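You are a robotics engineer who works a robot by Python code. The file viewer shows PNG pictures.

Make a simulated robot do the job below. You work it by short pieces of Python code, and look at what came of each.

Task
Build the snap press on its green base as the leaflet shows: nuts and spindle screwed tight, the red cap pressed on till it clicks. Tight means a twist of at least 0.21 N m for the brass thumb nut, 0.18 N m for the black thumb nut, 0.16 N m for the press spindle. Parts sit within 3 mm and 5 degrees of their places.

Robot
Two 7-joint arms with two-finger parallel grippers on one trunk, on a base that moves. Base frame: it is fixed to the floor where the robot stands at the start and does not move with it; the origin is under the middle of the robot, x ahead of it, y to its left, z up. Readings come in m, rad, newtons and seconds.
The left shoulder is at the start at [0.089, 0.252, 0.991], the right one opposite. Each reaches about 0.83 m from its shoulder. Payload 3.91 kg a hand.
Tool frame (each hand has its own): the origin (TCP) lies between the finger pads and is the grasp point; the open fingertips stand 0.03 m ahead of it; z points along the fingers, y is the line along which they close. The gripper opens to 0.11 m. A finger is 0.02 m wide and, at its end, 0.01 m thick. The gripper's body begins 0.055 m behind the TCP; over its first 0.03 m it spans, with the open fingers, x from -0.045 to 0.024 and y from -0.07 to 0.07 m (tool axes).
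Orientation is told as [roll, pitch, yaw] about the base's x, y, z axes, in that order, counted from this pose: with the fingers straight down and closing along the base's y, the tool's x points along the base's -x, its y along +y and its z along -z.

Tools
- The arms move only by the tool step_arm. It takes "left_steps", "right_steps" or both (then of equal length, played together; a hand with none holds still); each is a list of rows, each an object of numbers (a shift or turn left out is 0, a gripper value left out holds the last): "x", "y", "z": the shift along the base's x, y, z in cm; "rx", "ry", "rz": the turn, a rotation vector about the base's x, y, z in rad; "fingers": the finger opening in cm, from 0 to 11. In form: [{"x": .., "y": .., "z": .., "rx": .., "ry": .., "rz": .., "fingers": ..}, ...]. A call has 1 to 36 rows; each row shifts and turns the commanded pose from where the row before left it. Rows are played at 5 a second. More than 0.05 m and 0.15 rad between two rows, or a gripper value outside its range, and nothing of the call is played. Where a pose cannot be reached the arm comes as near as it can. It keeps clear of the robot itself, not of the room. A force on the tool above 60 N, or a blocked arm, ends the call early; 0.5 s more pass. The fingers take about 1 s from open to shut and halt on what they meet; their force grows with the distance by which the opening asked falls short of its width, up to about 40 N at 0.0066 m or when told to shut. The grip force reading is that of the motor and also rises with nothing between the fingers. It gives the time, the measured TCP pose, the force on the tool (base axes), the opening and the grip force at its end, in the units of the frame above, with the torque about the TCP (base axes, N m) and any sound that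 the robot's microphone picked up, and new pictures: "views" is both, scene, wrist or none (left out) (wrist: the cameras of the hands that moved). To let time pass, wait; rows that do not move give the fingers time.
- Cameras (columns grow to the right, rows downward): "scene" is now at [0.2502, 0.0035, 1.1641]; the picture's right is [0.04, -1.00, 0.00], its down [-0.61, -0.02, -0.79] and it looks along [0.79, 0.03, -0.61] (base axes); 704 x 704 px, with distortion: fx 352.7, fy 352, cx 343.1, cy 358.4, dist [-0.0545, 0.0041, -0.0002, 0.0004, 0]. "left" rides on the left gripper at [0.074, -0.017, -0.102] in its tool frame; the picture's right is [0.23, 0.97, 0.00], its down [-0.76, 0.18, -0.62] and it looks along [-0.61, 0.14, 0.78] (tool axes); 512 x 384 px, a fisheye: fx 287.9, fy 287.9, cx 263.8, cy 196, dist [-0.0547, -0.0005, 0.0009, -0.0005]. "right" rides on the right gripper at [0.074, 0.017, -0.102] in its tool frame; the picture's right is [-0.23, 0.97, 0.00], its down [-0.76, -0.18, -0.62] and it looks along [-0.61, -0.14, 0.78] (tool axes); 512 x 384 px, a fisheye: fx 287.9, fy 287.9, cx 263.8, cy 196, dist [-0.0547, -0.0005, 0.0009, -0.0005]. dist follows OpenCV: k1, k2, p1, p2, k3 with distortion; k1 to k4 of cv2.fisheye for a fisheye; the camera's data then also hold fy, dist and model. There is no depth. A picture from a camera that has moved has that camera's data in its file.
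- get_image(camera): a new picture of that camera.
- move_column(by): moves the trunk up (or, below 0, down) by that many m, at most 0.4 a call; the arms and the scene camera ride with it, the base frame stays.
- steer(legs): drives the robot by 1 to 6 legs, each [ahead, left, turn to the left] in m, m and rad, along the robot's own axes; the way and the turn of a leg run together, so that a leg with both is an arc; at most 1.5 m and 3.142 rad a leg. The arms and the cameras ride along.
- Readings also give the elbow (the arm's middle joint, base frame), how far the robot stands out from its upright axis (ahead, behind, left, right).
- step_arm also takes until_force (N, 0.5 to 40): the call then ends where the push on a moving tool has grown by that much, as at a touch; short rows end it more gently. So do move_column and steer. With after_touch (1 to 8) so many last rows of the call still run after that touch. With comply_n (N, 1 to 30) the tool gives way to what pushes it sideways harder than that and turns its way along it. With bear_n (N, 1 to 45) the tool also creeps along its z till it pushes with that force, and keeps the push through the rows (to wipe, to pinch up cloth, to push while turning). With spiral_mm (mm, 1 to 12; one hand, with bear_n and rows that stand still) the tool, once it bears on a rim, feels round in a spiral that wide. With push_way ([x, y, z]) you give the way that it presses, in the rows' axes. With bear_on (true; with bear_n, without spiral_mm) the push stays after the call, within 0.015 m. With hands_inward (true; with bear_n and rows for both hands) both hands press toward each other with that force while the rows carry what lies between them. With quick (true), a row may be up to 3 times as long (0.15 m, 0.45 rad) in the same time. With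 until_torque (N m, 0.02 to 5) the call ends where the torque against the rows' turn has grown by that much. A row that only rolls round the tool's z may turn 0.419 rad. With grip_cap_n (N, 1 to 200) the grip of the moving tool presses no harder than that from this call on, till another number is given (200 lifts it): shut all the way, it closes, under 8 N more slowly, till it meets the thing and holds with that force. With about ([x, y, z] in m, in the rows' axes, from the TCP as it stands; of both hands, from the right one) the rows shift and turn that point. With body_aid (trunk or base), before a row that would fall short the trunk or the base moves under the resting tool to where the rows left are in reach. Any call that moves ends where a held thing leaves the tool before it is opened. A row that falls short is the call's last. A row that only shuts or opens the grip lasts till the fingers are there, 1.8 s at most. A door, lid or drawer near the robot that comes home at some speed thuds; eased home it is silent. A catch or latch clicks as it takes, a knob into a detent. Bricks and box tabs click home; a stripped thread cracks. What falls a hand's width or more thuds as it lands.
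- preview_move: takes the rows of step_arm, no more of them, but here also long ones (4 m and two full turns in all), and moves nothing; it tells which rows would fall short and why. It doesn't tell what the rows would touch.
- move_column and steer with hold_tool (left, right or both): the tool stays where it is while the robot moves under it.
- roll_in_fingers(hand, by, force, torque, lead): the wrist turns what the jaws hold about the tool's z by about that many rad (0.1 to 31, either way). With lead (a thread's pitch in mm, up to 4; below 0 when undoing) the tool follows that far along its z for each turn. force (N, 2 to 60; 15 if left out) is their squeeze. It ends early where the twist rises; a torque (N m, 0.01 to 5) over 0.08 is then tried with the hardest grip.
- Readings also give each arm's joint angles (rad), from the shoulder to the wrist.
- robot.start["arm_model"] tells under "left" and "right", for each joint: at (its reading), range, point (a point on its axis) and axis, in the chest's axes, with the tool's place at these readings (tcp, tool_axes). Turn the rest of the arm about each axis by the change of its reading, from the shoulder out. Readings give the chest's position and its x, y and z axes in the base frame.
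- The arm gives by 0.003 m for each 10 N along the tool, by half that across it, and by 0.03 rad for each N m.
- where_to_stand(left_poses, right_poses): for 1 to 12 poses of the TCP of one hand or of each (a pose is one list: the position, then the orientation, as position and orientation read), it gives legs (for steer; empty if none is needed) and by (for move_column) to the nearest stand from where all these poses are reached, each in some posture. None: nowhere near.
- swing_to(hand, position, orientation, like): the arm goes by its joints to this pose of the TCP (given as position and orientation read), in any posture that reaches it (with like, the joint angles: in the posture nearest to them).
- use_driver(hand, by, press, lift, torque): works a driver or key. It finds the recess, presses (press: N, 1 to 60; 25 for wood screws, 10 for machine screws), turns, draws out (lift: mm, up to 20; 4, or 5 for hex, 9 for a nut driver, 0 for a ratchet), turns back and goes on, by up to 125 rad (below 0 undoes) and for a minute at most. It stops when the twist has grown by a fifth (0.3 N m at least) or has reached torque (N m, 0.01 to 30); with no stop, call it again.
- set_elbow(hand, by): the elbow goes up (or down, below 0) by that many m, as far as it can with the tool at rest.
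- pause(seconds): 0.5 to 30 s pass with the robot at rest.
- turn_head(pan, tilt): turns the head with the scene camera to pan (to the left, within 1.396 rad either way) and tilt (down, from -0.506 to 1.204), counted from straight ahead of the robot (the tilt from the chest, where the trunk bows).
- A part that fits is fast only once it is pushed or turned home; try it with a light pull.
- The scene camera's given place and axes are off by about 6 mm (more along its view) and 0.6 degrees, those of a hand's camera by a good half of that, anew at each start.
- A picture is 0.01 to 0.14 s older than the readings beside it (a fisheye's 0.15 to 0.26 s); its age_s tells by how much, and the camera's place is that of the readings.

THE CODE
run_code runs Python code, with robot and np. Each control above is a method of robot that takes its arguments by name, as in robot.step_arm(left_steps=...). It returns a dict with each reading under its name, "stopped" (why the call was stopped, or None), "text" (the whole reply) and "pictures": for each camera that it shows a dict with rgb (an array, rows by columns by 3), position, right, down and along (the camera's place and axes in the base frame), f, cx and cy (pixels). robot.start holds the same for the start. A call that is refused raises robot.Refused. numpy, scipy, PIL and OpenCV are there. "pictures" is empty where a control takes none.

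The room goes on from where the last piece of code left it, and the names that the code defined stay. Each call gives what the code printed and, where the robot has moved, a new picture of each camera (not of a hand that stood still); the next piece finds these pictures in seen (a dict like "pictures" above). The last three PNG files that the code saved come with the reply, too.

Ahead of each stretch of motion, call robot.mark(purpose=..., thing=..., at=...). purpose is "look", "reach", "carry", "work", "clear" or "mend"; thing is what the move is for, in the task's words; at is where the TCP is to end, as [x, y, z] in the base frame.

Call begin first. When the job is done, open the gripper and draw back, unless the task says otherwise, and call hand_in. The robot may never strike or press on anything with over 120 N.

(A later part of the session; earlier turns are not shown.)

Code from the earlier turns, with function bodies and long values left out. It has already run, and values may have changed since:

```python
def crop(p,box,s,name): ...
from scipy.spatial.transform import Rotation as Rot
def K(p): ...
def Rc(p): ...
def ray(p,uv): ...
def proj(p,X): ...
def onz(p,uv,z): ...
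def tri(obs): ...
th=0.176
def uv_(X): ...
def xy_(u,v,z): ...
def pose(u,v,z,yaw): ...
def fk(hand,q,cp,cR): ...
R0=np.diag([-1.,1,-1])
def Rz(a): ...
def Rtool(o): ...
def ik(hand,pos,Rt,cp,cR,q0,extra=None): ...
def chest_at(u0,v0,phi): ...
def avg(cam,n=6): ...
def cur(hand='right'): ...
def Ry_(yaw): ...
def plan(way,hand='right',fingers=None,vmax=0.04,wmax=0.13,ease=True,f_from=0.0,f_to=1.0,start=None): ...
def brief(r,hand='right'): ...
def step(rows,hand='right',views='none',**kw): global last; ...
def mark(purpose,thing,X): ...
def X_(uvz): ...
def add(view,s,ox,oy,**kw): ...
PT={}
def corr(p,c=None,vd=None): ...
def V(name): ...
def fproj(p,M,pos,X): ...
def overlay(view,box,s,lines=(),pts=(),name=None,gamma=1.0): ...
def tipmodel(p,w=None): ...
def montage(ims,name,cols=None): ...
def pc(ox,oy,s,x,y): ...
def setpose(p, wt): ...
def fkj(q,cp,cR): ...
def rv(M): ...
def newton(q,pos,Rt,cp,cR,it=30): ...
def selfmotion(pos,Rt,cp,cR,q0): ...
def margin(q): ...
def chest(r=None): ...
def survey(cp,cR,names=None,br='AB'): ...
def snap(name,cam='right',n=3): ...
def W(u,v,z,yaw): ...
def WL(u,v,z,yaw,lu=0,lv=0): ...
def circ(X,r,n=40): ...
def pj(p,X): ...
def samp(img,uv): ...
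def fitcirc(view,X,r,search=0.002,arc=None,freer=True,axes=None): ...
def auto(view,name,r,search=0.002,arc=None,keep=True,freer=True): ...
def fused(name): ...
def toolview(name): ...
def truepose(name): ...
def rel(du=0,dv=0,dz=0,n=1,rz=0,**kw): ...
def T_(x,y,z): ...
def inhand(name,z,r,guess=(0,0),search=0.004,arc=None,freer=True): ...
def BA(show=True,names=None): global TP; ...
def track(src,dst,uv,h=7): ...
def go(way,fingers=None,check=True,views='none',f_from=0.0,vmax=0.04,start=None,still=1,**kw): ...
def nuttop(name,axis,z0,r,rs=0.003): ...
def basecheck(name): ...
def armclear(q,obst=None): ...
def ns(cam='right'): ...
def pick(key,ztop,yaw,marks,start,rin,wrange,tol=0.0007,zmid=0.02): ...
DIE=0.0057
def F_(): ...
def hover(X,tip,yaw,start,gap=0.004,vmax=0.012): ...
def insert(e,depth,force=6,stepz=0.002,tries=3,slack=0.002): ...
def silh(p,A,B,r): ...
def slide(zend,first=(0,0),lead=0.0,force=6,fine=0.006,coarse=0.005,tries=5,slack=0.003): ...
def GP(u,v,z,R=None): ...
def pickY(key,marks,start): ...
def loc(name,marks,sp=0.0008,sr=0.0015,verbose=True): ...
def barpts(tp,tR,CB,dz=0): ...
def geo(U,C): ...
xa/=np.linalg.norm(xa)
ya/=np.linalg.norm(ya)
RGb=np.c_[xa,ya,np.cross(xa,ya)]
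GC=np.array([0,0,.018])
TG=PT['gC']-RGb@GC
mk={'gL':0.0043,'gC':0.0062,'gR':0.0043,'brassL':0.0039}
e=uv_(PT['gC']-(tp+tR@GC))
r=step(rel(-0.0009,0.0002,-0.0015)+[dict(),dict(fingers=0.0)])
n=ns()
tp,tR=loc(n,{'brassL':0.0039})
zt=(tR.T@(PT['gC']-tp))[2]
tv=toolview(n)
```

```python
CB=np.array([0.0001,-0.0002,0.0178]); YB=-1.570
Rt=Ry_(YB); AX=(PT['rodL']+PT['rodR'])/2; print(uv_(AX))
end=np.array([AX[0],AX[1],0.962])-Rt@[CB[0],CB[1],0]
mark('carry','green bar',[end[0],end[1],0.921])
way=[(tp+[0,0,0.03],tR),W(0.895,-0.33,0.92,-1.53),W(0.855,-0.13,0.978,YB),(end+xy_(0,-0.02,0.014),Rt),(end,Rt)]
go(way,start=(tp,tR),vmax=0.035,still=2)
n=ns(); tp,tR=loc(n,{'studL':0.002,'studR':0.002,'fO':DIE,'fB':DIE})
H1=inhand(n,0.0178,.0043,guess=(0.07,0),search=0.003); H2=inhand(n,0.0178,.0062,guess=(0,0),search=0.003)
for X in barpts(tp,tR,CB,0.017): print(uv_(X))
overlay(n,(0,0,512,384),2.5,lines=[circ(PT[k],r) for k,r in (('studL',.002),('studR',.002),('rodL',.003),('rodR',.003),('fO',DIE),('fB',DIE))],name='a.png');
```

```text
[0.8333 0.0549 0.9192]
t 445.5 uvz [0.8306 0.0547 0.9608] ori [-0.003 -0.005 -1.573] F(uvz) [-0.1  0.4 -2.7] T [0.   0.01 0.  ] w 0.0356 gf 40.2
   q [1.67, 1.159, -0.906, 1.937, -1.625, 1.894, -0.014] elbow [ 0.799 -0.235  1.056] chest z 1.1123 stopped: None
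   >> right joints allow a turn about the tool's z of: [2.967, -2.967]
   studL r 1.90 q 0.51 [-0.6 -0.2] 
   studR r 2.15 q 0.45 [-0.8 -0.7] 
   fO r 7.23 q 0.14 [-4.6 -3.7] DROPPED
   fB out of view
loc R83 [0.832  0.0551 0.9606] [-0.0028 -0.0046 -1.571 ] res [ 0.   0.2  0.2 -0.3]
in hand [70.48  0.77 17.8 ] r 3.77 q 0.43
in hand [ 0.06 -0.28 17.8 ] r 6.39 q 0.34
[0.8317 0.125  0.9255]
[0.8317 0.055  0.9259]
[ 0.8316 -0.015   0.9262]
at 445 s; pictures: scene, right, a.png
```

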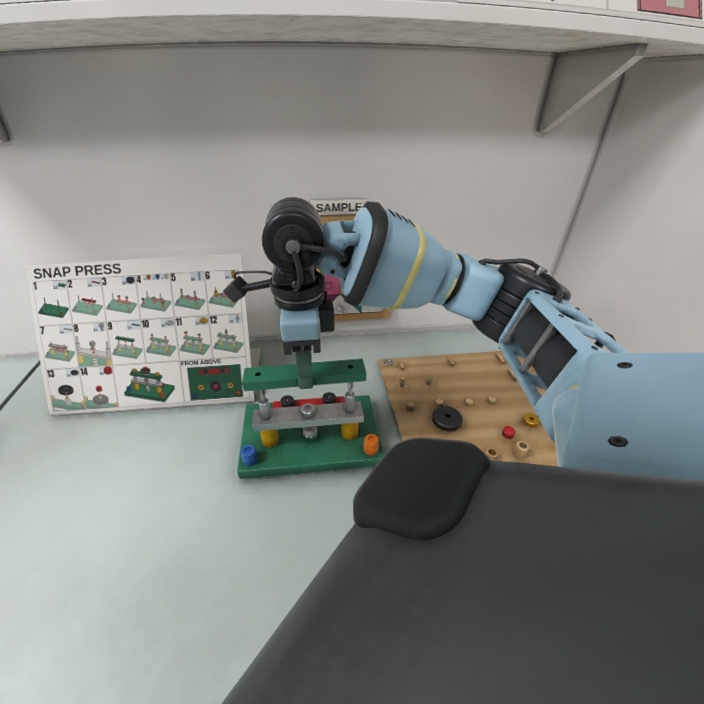

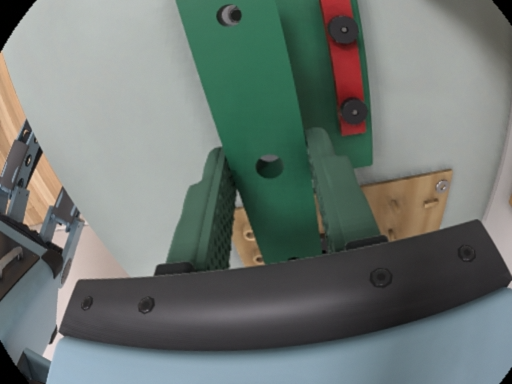

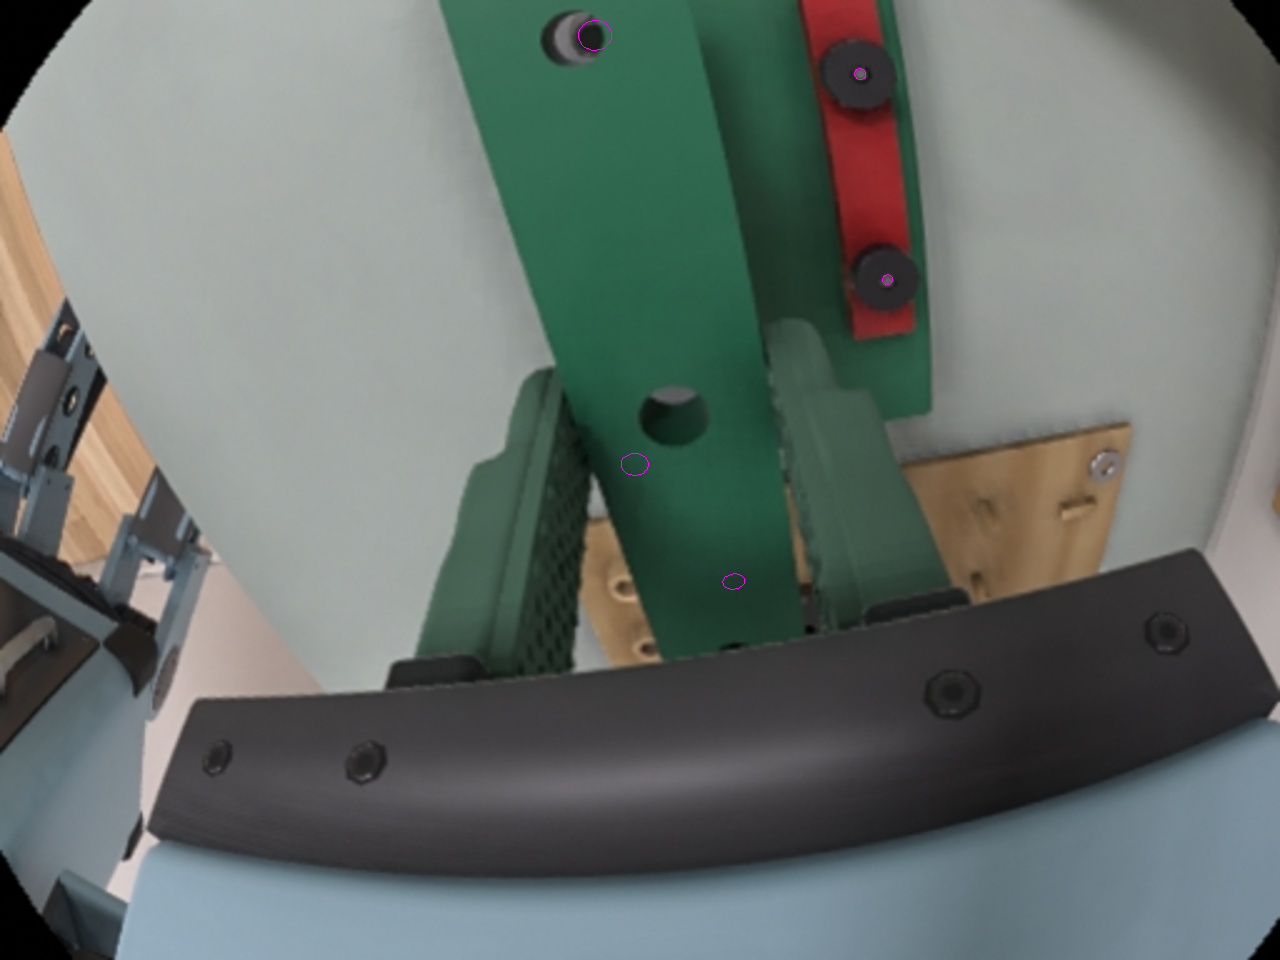

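```python
ok=slide(0.9195,first=(0.0017,-0.0001),lead=0.012,force=6,slack=0.004)
n=ns(); tp,tR=loc(n,{'studL':0.002,'studR':0.002})
for X in barpts(tp,tR,CB,0): print(uv_(X))
```

```text
t 448.5 uvz [0.8336 0.0546 0.9195] ori [-0.001  0.007 -1.57 ] F(uvz) [-0.1  0.   2.3] T [ 0.39 -0.03  0.07] w 0.0356 gf 39.9
   q [1.578, 1.18, -0.93, 1.95, -1.684, 1.784, -0.035] elbow [ 0.793 -0.245  1.042] chest z 1.1124 stopped: None
   >> right joints allow a turn about the tool's z of: [2.967, -2.967]
   above the seat by 0.0 mm
   studL r 1.98 q 0.54 [0.4 0.3] 
   studR r 1.99 q 0.52 [0.  0.2] 
loc R84 [0.8335 0.0543 0.9192] [-0.0017  0.0066 -1.5699] res [-0.2  0.2  0.2 -0.1]
[0.8332 0.1245 0.9018]
[0.8333 0.0545 0.9014]
[ 0.8333 -0.0155  0.9009]
at 449 s; pictures: scene, right
```

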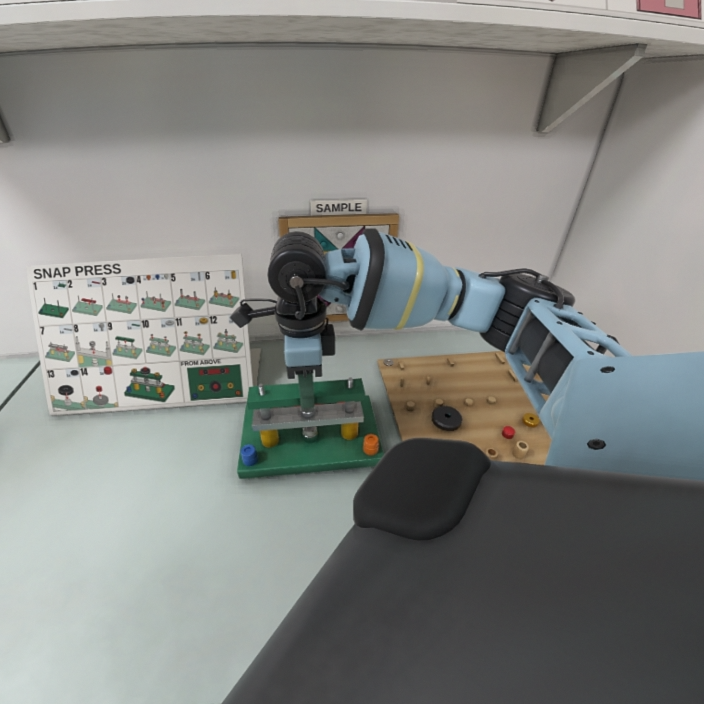

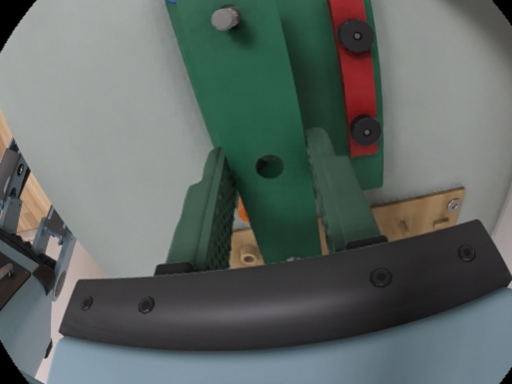

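```python
mark('clear','green bar',xy_(0.84,0.05,0.965))
step([dict(fingers=4.6)])
X=uv_(PT['washL']); YW=-1.571
mark('reach','washer',xy_(X[0],X[1],0.797))
way=[W(0.836,0.053,0.958,YW),W(0.92,-0.01,0.965,YW),W(1.03,-0.12,0.89,YW),W(X[0],X[1],0.835,YW)]
go(way,fingers=3.6,f_from=0.35,vmax=0.035,still=2)
n=ns()
overlay(n,(0,0,512,384),2.5,lines=[circ(PT['washL'],.0117)],name='a.png');
overlay(n,(200,90,340,200),10,lines=[circ(PT['washL'],.0117)],name='b.png');
```

```text
t 449.5 uvz [0.8338 0.0542 0.9195] ori [-0.001  0.009 -1.572] F(uvz) [ 0.1 -0.6 -0.2] T [-0.01  0.01  0.04] w 0.0458 gf 0.2
   q [1.578, 1.182, -0.929, 1.95, -1.684, 1.782, -0.035] elbow [ 0.795 -0.245  1.044] chest z 1.1124 stopped: None
   >> right joints allow a turn about the tool's z of: [2.967, -2.967]
t 452.6 uvz [ 1.0516 -0.1374  0.8295] ori [-0.006 -0.008 -1.57 ] F(uvz) [ 0.1 -0.3  0.4] T [-0.02 -0.01  0.  ] w 0.036 gf 0.0
   q [1.431, 1.278, -0.911, 1.07, -1.74, 1.515, -0.993] elbow [ 0.784 -0.279  1.046] chest z 1.1124 stopped: None
   >> right joints allow a turn about the tool's z of: [4.014, -1.92]
at 453 s; pictures: scene, right, a.png, b.png
```

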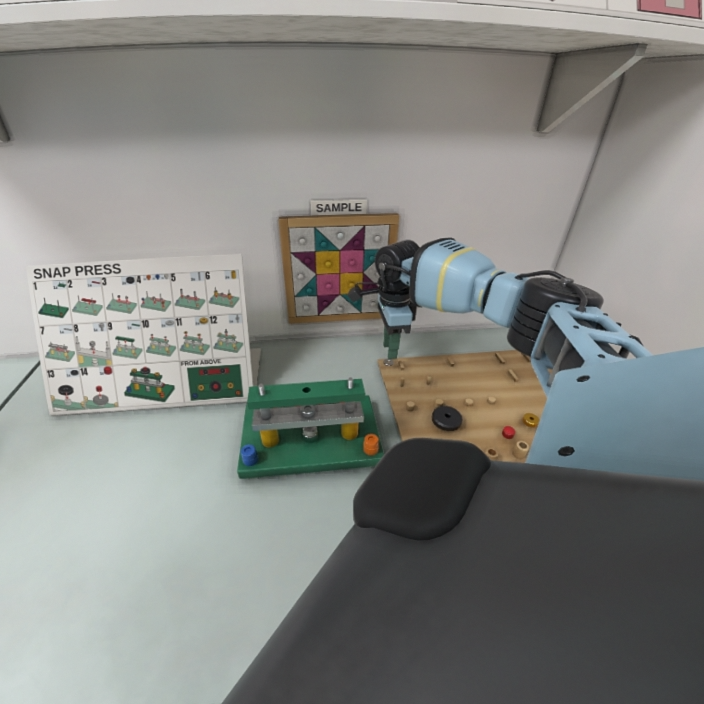

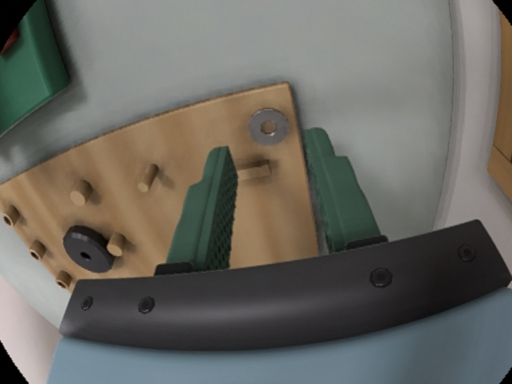

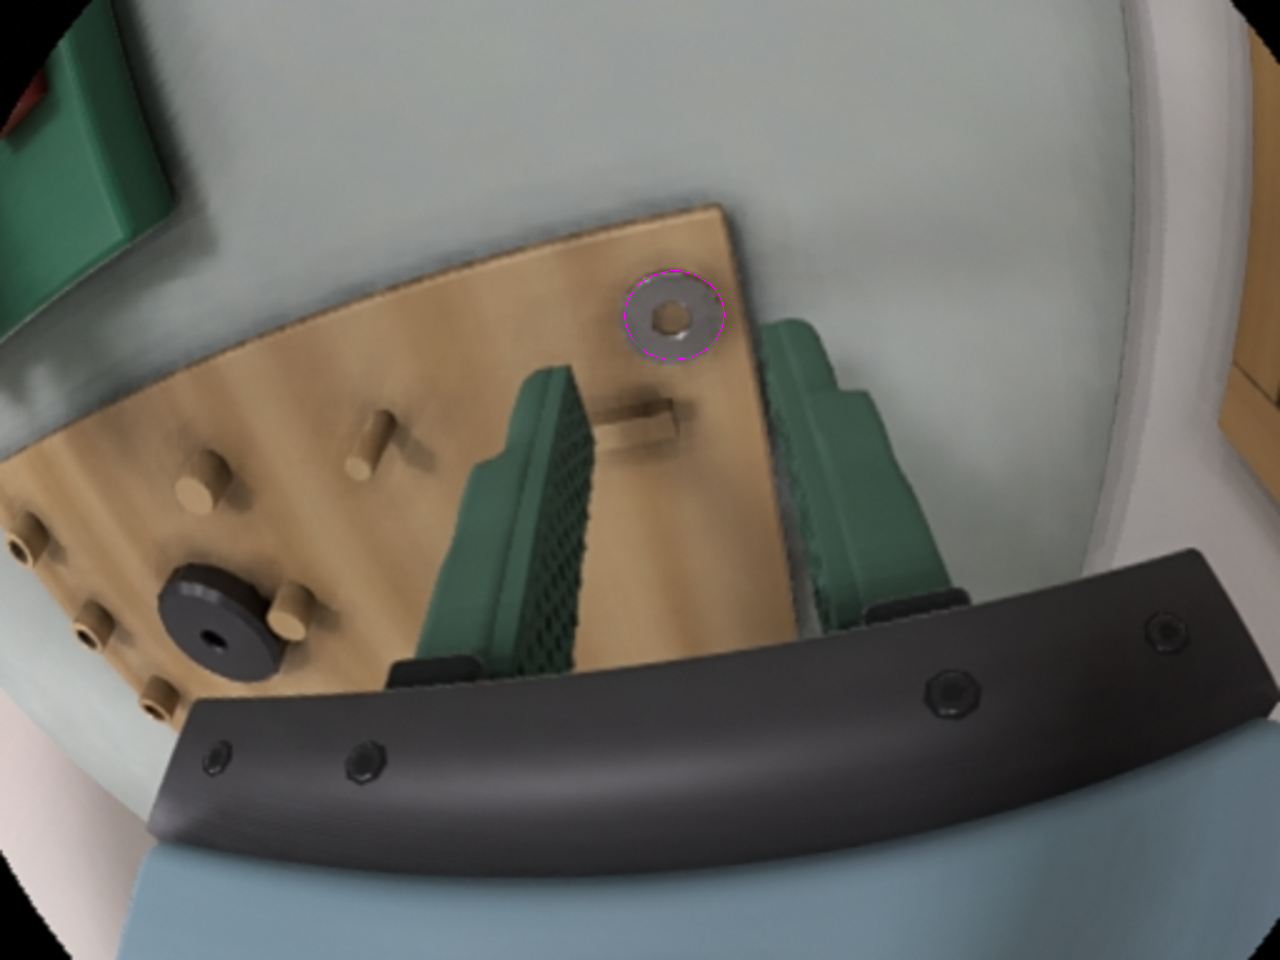

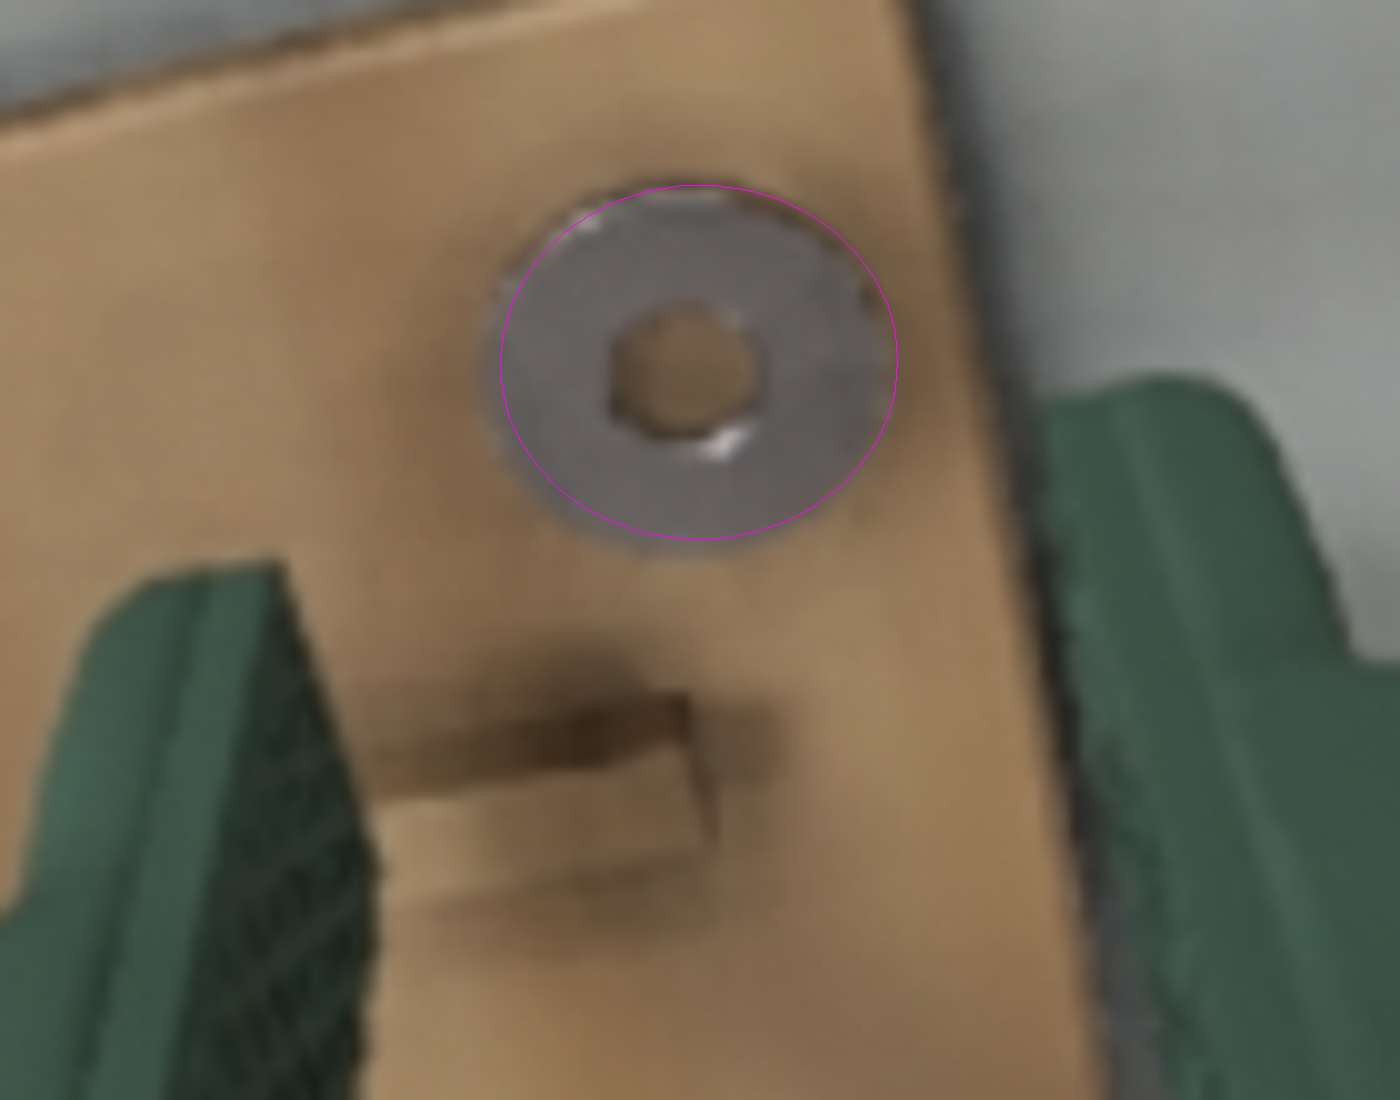

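```python
auto(n,'washL',0.0118,0.003,keep=False); C,rr=auto(n,'washL',0.0043,0.003,keep=False)
C,rr,q=fitcirc(n,[PT['washL'][0],PT['washL'][1],0.7685],0.0119,0.003); print(uv_(C),rr,q); nA=n
tp,tR=truepose(n); X=uv_(C)
go([W(X[0],X[1],0.806,YW)],start=(tp,tR),fingers=3.05,vmax=0.012,still=2,until_force=4)
n=ns(); tp,tR=truepose(n); print(uv_(tp))
C2,rr,q=fitcirc(n,C,0.0119,0.003); print(uv_(C2),rr,q)
C3,rr3,q=fitcirc(n,C,0.0043,0.003); print(uv_(C3),rr3,q)
print('in tool',(tR.T@(C2-tp)*1000).round(1))
overlay(n,(190,90,350,220),9,lines=[circ(C2,rr),circ(C3,rr3)],name='b.png');
```

```text
R85 washL [ 1.052  -0.1376  0.7681] r 12.46 mm q 0.23 shift [-1.   0.1]
R85 washL [ 1.0516 -0.138   0.7681] r 4.45 mm q 0.30 shift [-1.4 -0.3]
[ 1.0521 -0.1374  0.7685] 0.01243053960079485 0.23090850345474212
t 454.2 uvz [ 1.0517 -0.1364  0.807 ] ori [ 0.004 -0.006 -1.572] F(uvz) [-0.6 -0.2 -0.3] T [-0.02  0.02  0.02] w 0.0306 gf 0.1
   q [1.393, 1.265, -0.92, 1.063, -1.738, 1.459, -0.99] elbow [ 0.78  -0.277  1.039] chest z 1.1124 stopped: None
   >> right joints allow a turn about the tool's z of: [4.014, -1.92]
[ 1.052  -0.1365  0.8067]
[ 1.0522 -0.1375  0.7685] 0.01189950149829531 0.2646580771085459
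[ 1.0525 -0.1374  0.7685] 0.0042801443756146276 0.35046999516211114
in tool [-0.7  0.  38.2]
at 454 s; pictures: scene, right, b.png
```

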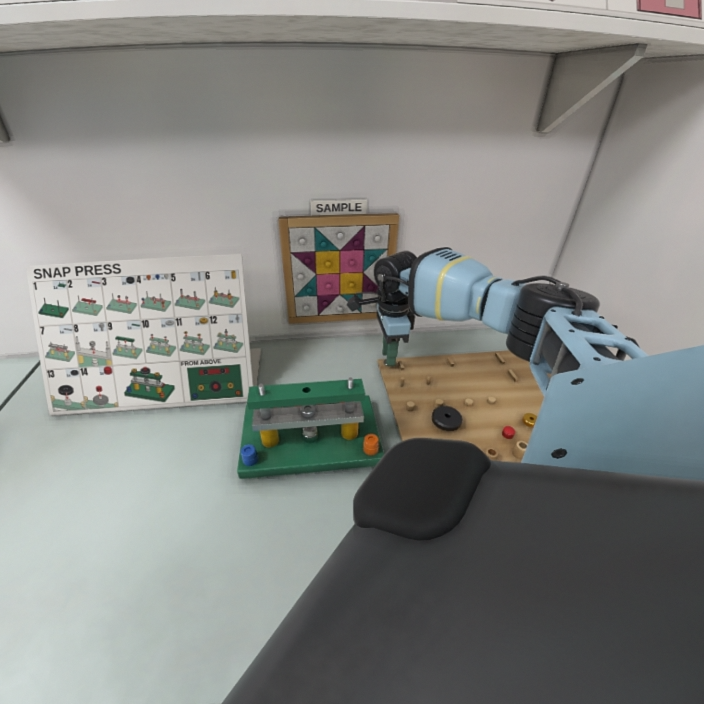

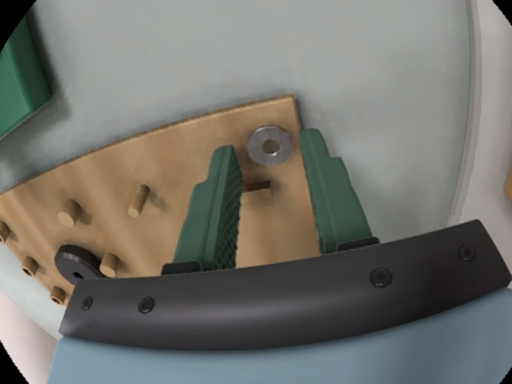

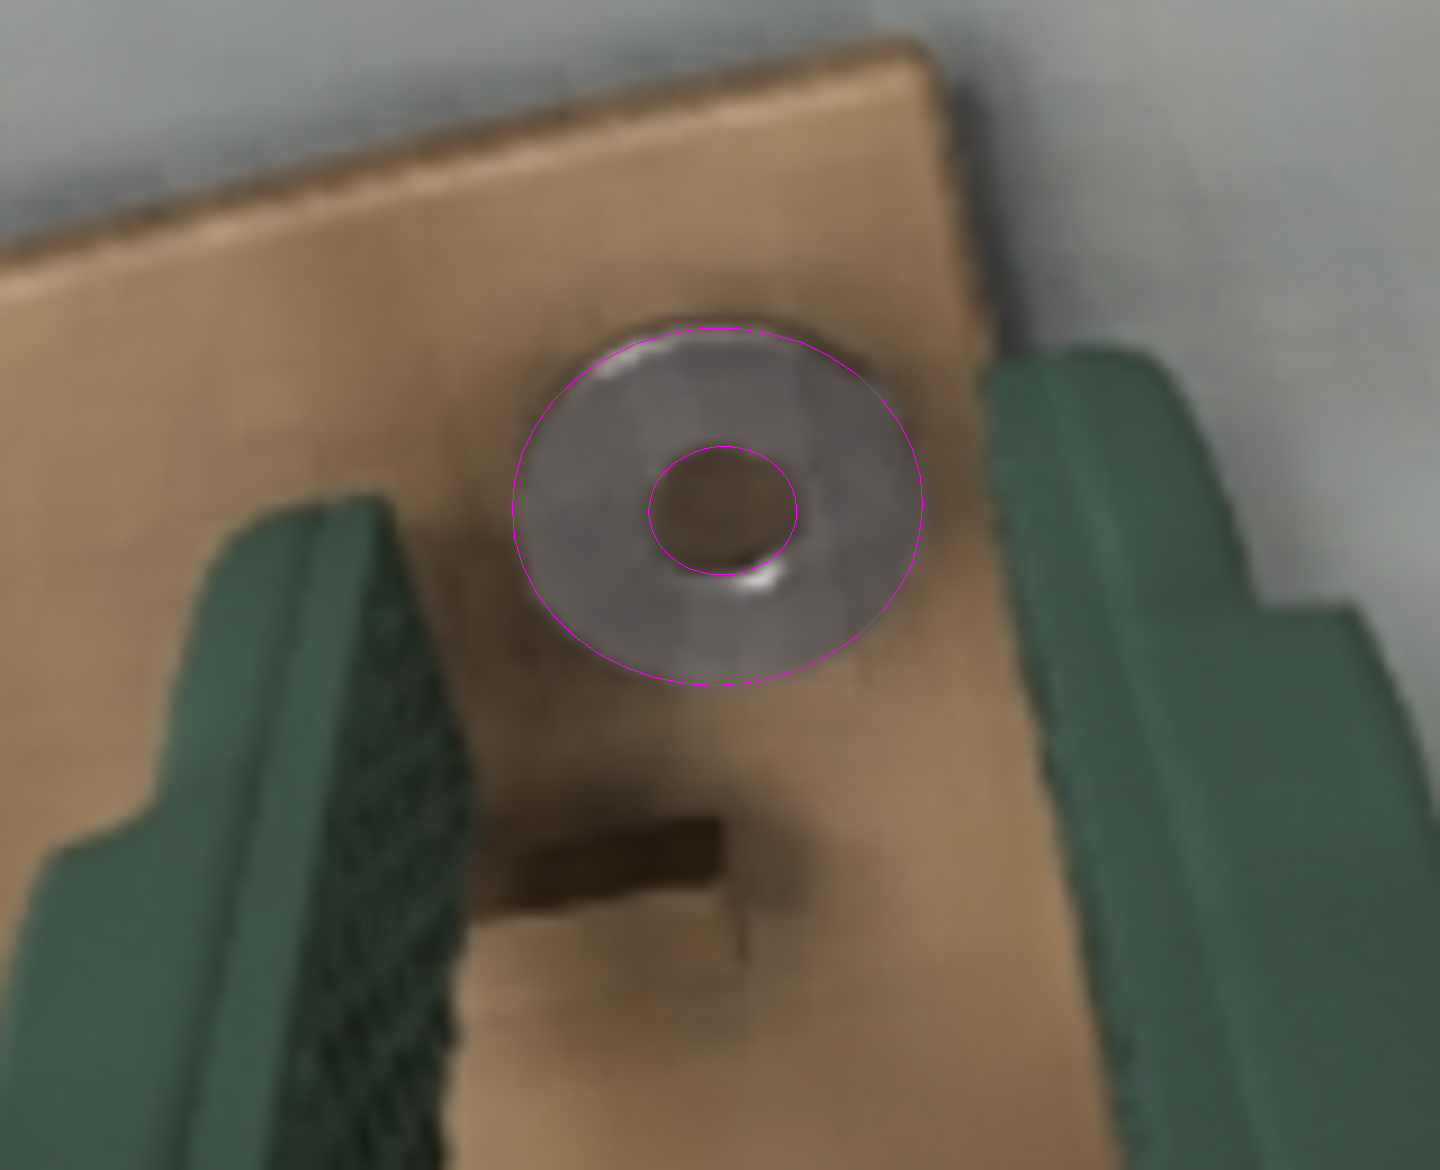

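```python
r=step(rel(0.0002,-0.0007,-0.006,n=3)+rel(dz=-0.007,n=9),until_force=2.5)
n=ns(); tp,tR=truepose(n); print(uv_(tp))
C2,rr,q=fitcirc(n,C,0.0119,0.003); print(uv_(C2),rr,q)
print('in tool',(tR.T@(C2-tp)*1000).round(1))
overlay(n,(190,90,350,220),9,lines=[circ(C2,rr)],name='b.png');
```

```text
t 457.0 uvz [ 1.0509 -0.1371  0.7981] ori [ 0.004 -0.006 -1.572] F(uvz) [-0.5 -0.4  0. ] T [0.   0.02 0.  ] w 0.0306 gf 0.0
   q [1.435, 1.271, -1.009, 1.054, -1.703, 1.421, -0.99] elbow [ 0.784 -0.278  1.035] chest z 1.1098 stopped: stopped in row 11 (right hand): the force on the tool changed by as much as was asked; the commanded pose now lies on the row's line, as far along as the tool got
   >> right joints allow a turn about the tool's z of: [4.014, -1.92]
   >> stopped in row 11 (right hand): the force on the tool changed by as much as was asked; the commanded pose now lies on the row's line, as far along as the tool got
[ 1.0519 -0.137   0.7978]
[ 1.0521 -0.1386  0.7685] 0.012122491644896746 0.30952257905625674
in tool [-1.4  0.1 29.3]
at 457 s; pictures: scene, right, b.png
```

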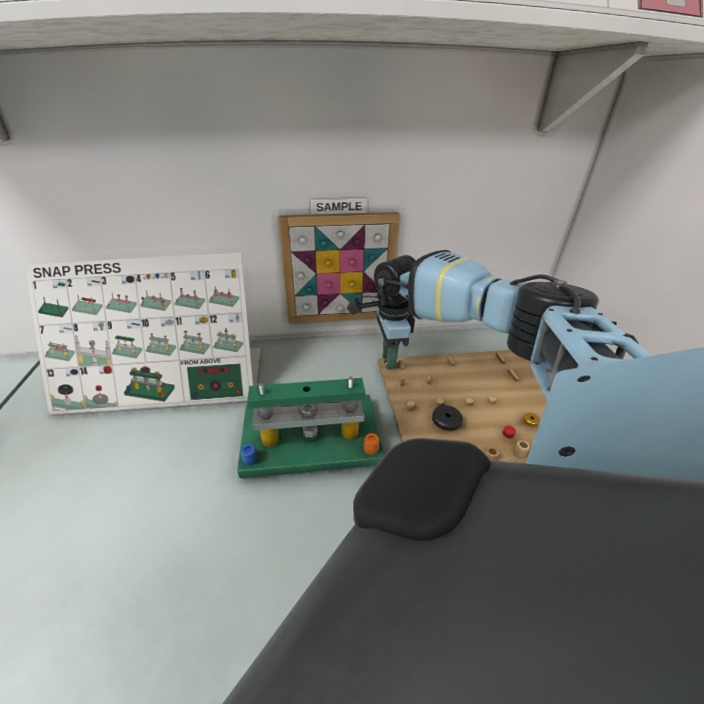

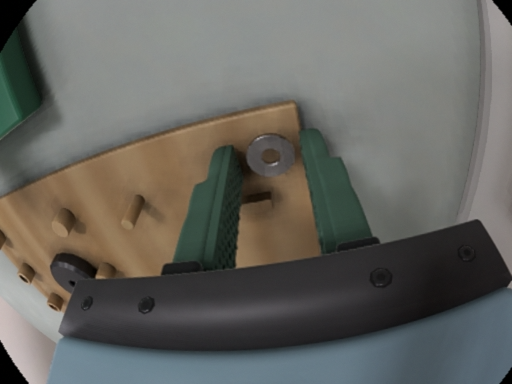

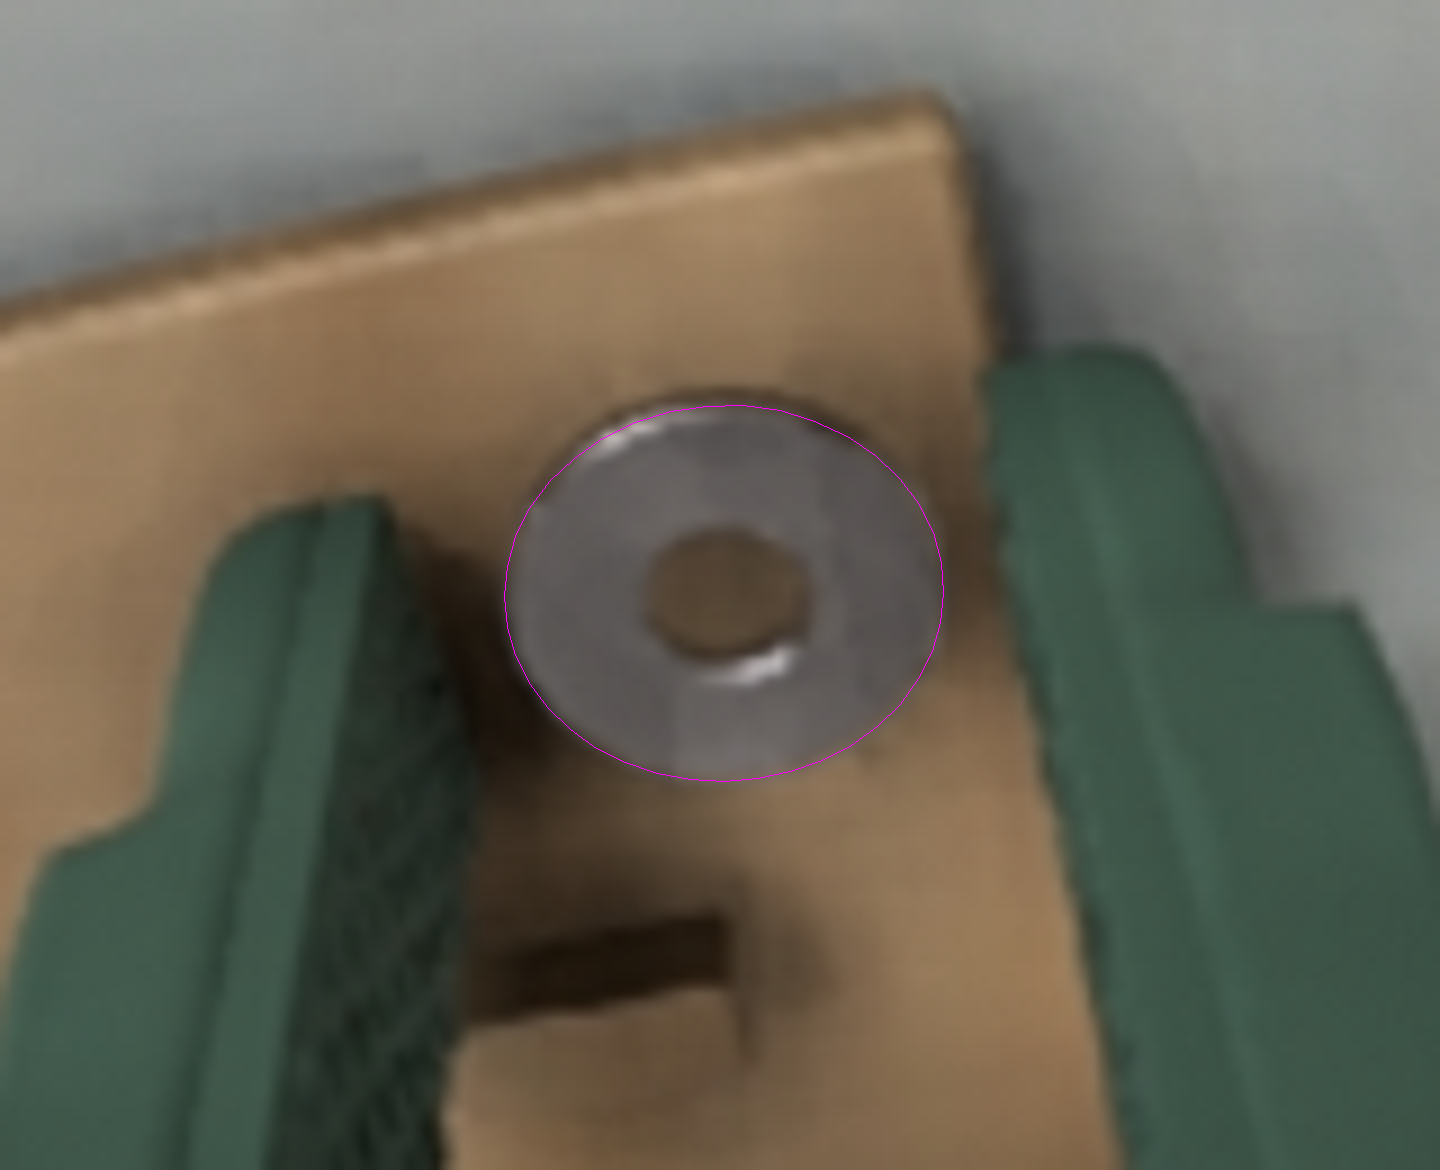

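```python
r=step(rel(0,-0.0003,-0.0007)+[dict(),dict(fingers=0.0)])
n=ns(); tp,tR=truepose(n); print(uv_(tp))
HW=inhand(n,0.0285,0.012,search=0.003); HW2=inhand(n,0.0285,0.0042,guess=HW[:2],search=0.002)
overlay(toolview(n),(190,90,350,220),9,lines=[circ(HW,.012),circ(HW2,.0042)],name='b.png');
```

```text
t 457.9 uvz [ 1.0506 -0.1371  0.798 ] ori [ 0.002 -0.006 -1.572] F(uvz) [-0.5  0.6  1.7] T [0.04 0.05 0.  ] w 0.0228 gf 39.9
   q [1.433, 1.269, -1.009, 1.052, -1.702, 1.421, -0.991] elbow [ 0.784 -0.278  1.035] chest z 1.1098 stopped: None
   >> right joints allow a turn about the tool's z of: [4.014, -1.92]
[ 1.0516 -0.137   0.7976]
in hand [-1.07 -0.39 28.5 ] r 11.96 q 0.27
in hand [-0.92 -0.16 28.5 ] r 4.38 q 0.34
at 458 s; pictures: scene, right, b.png
```

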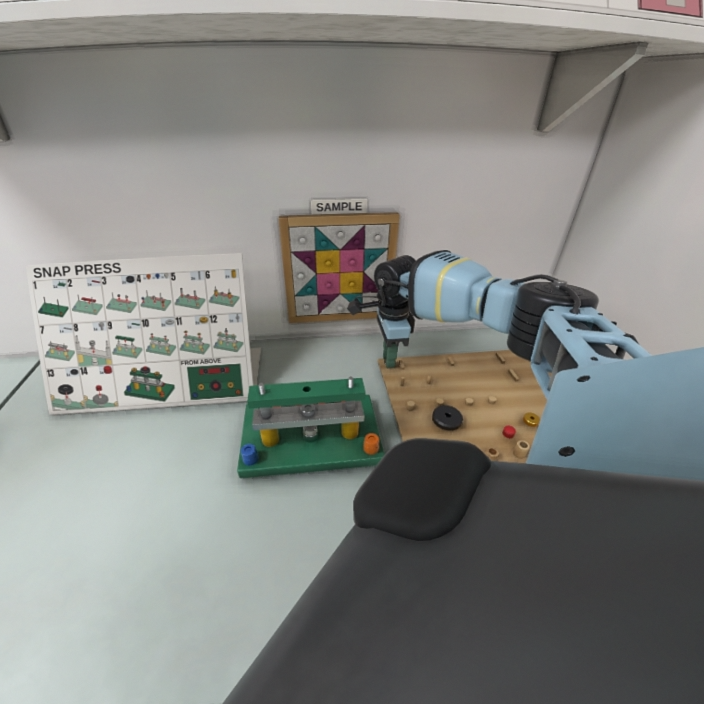

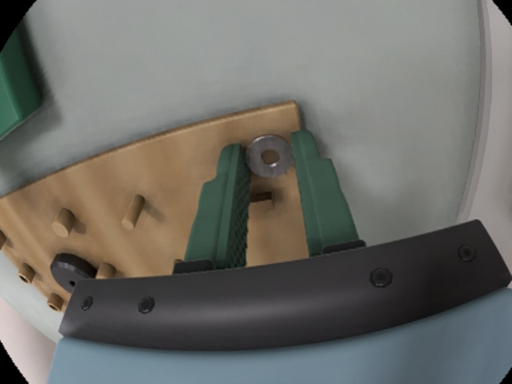

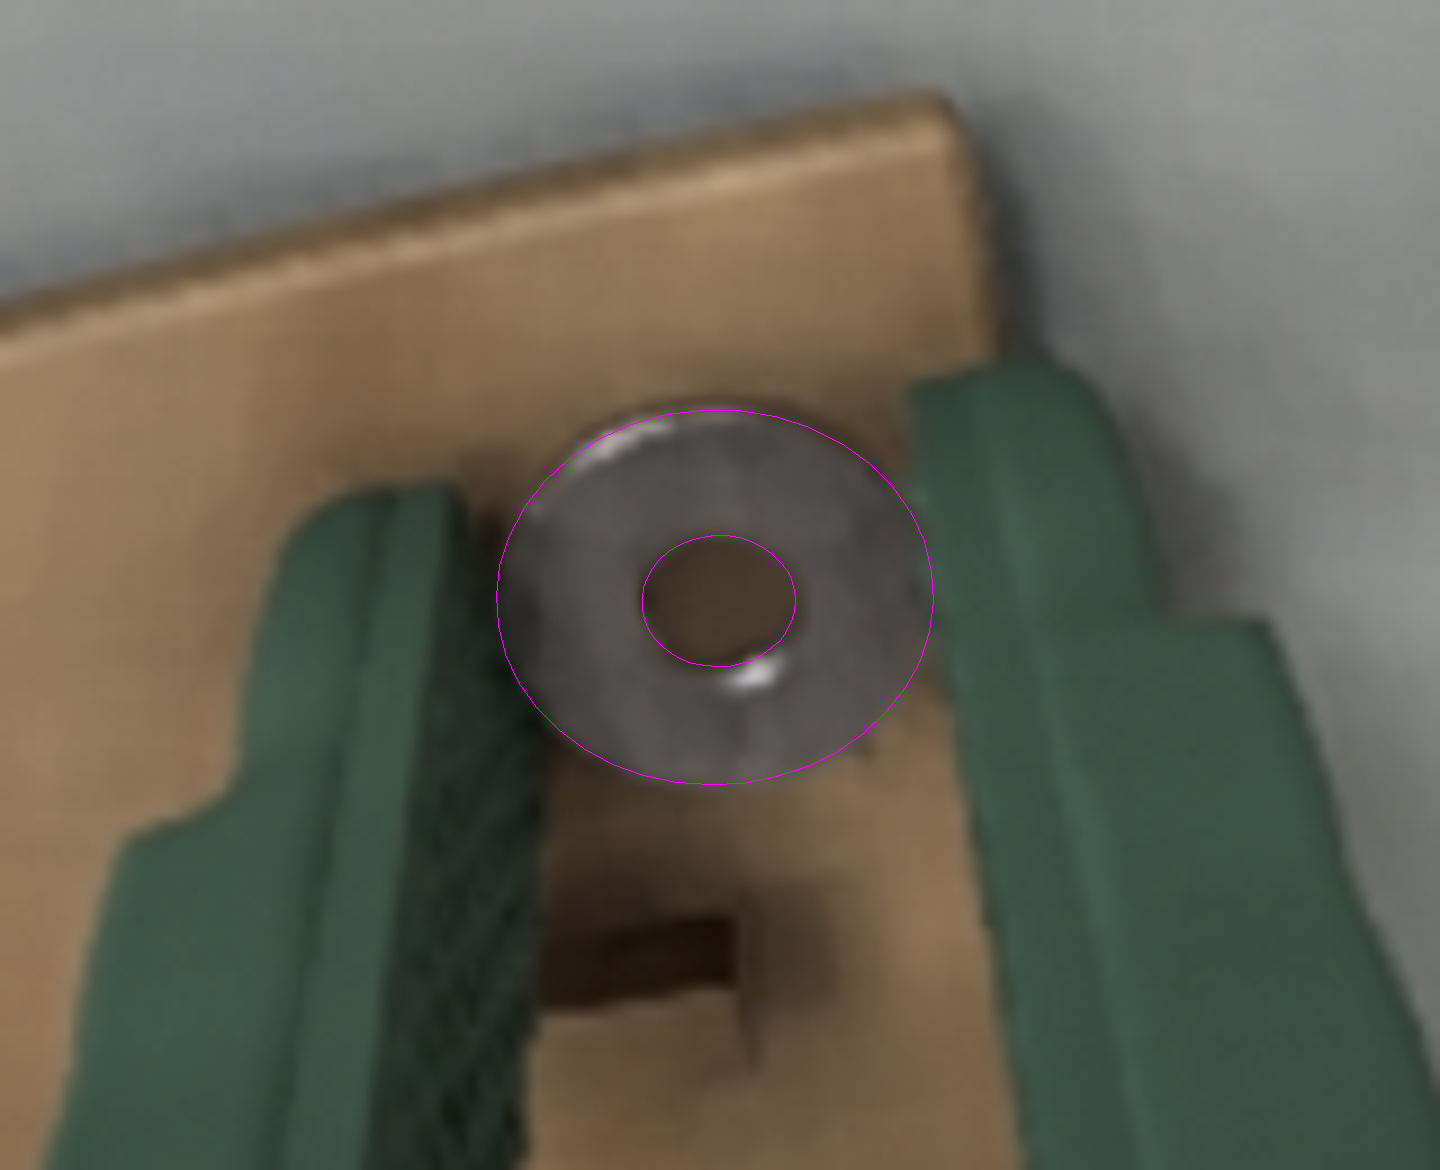

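```python
tipW=np.array([-0.001,-0.0003,0.0305]); Rt=Ry_(YW); X=PT['rodL']
end=X+[0,0,0.006]-Rt@tipW
mark('carry','washer',[end[0],end[1],0.932])
way=[(tp+[0,0,0.03],tR),W(0.99,-0.06,0.92,YW),W(0.875,0.085,0.972,YW),(end+xy_(0.004,-0.004,0.008),Rt),(end,Rt)]
go(way,start=(tp,tR),vmax=0.03,still=2)
n=ns(); tp,tR=loc(n,{'studL':0.002,'studR':0.002})
HW=inhand(n,0.0285,0.012,guess=tipW[:2],search=0.002); HW2=inhand(n,0.0285,0.0042,guess=HW[:2],search=0.002)
print('err',(uv_(X-(tp+tR@[HW[0],HW[1],0.0305]))*1000).round(1))
overlay(n,(190,90,350,220),9,lines=[circ(X,.003),circ(X-[0,0,.018],.004)],name='b.png');
```

```text
t 461.8 uvz [0.8333 0.1236 0.9534] ori [ 0.     0.003 -1.57 ] F(uvz) [-0.   0.5  0.3] T [-0.02  0.    0.  ] w 0.0228 gf 39.5
   q [1.862, 0.995, -1.148, 1.782, -1.644, 1.82, 0.021] elbow [ 0.81  -0.177  1.066] chest z 1.1125 stopped: None
   >> right joints allow a turn about the tool's z of: [2.967, -2.967]
   studL r 2.03 q 0.48 [-0.3 -0.2] 
   studR r 2.17 q 0.50 [-0.5 -0.1] 
loc R89 [0.8341 0.1237 0.9531] [-0.0003  0.002  -1.5695] res [-0.  -0.1  0.1  0. ]
in hand [-0.77 -0.35 28.5 ] r 12.52 q 0.32
in hand [-0.87 -0.18 28.5 ] r 4.06 q 0.44
err [-0.6  1.8 -3.3]
at 462 s; pictures: scene, right, b.png
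```

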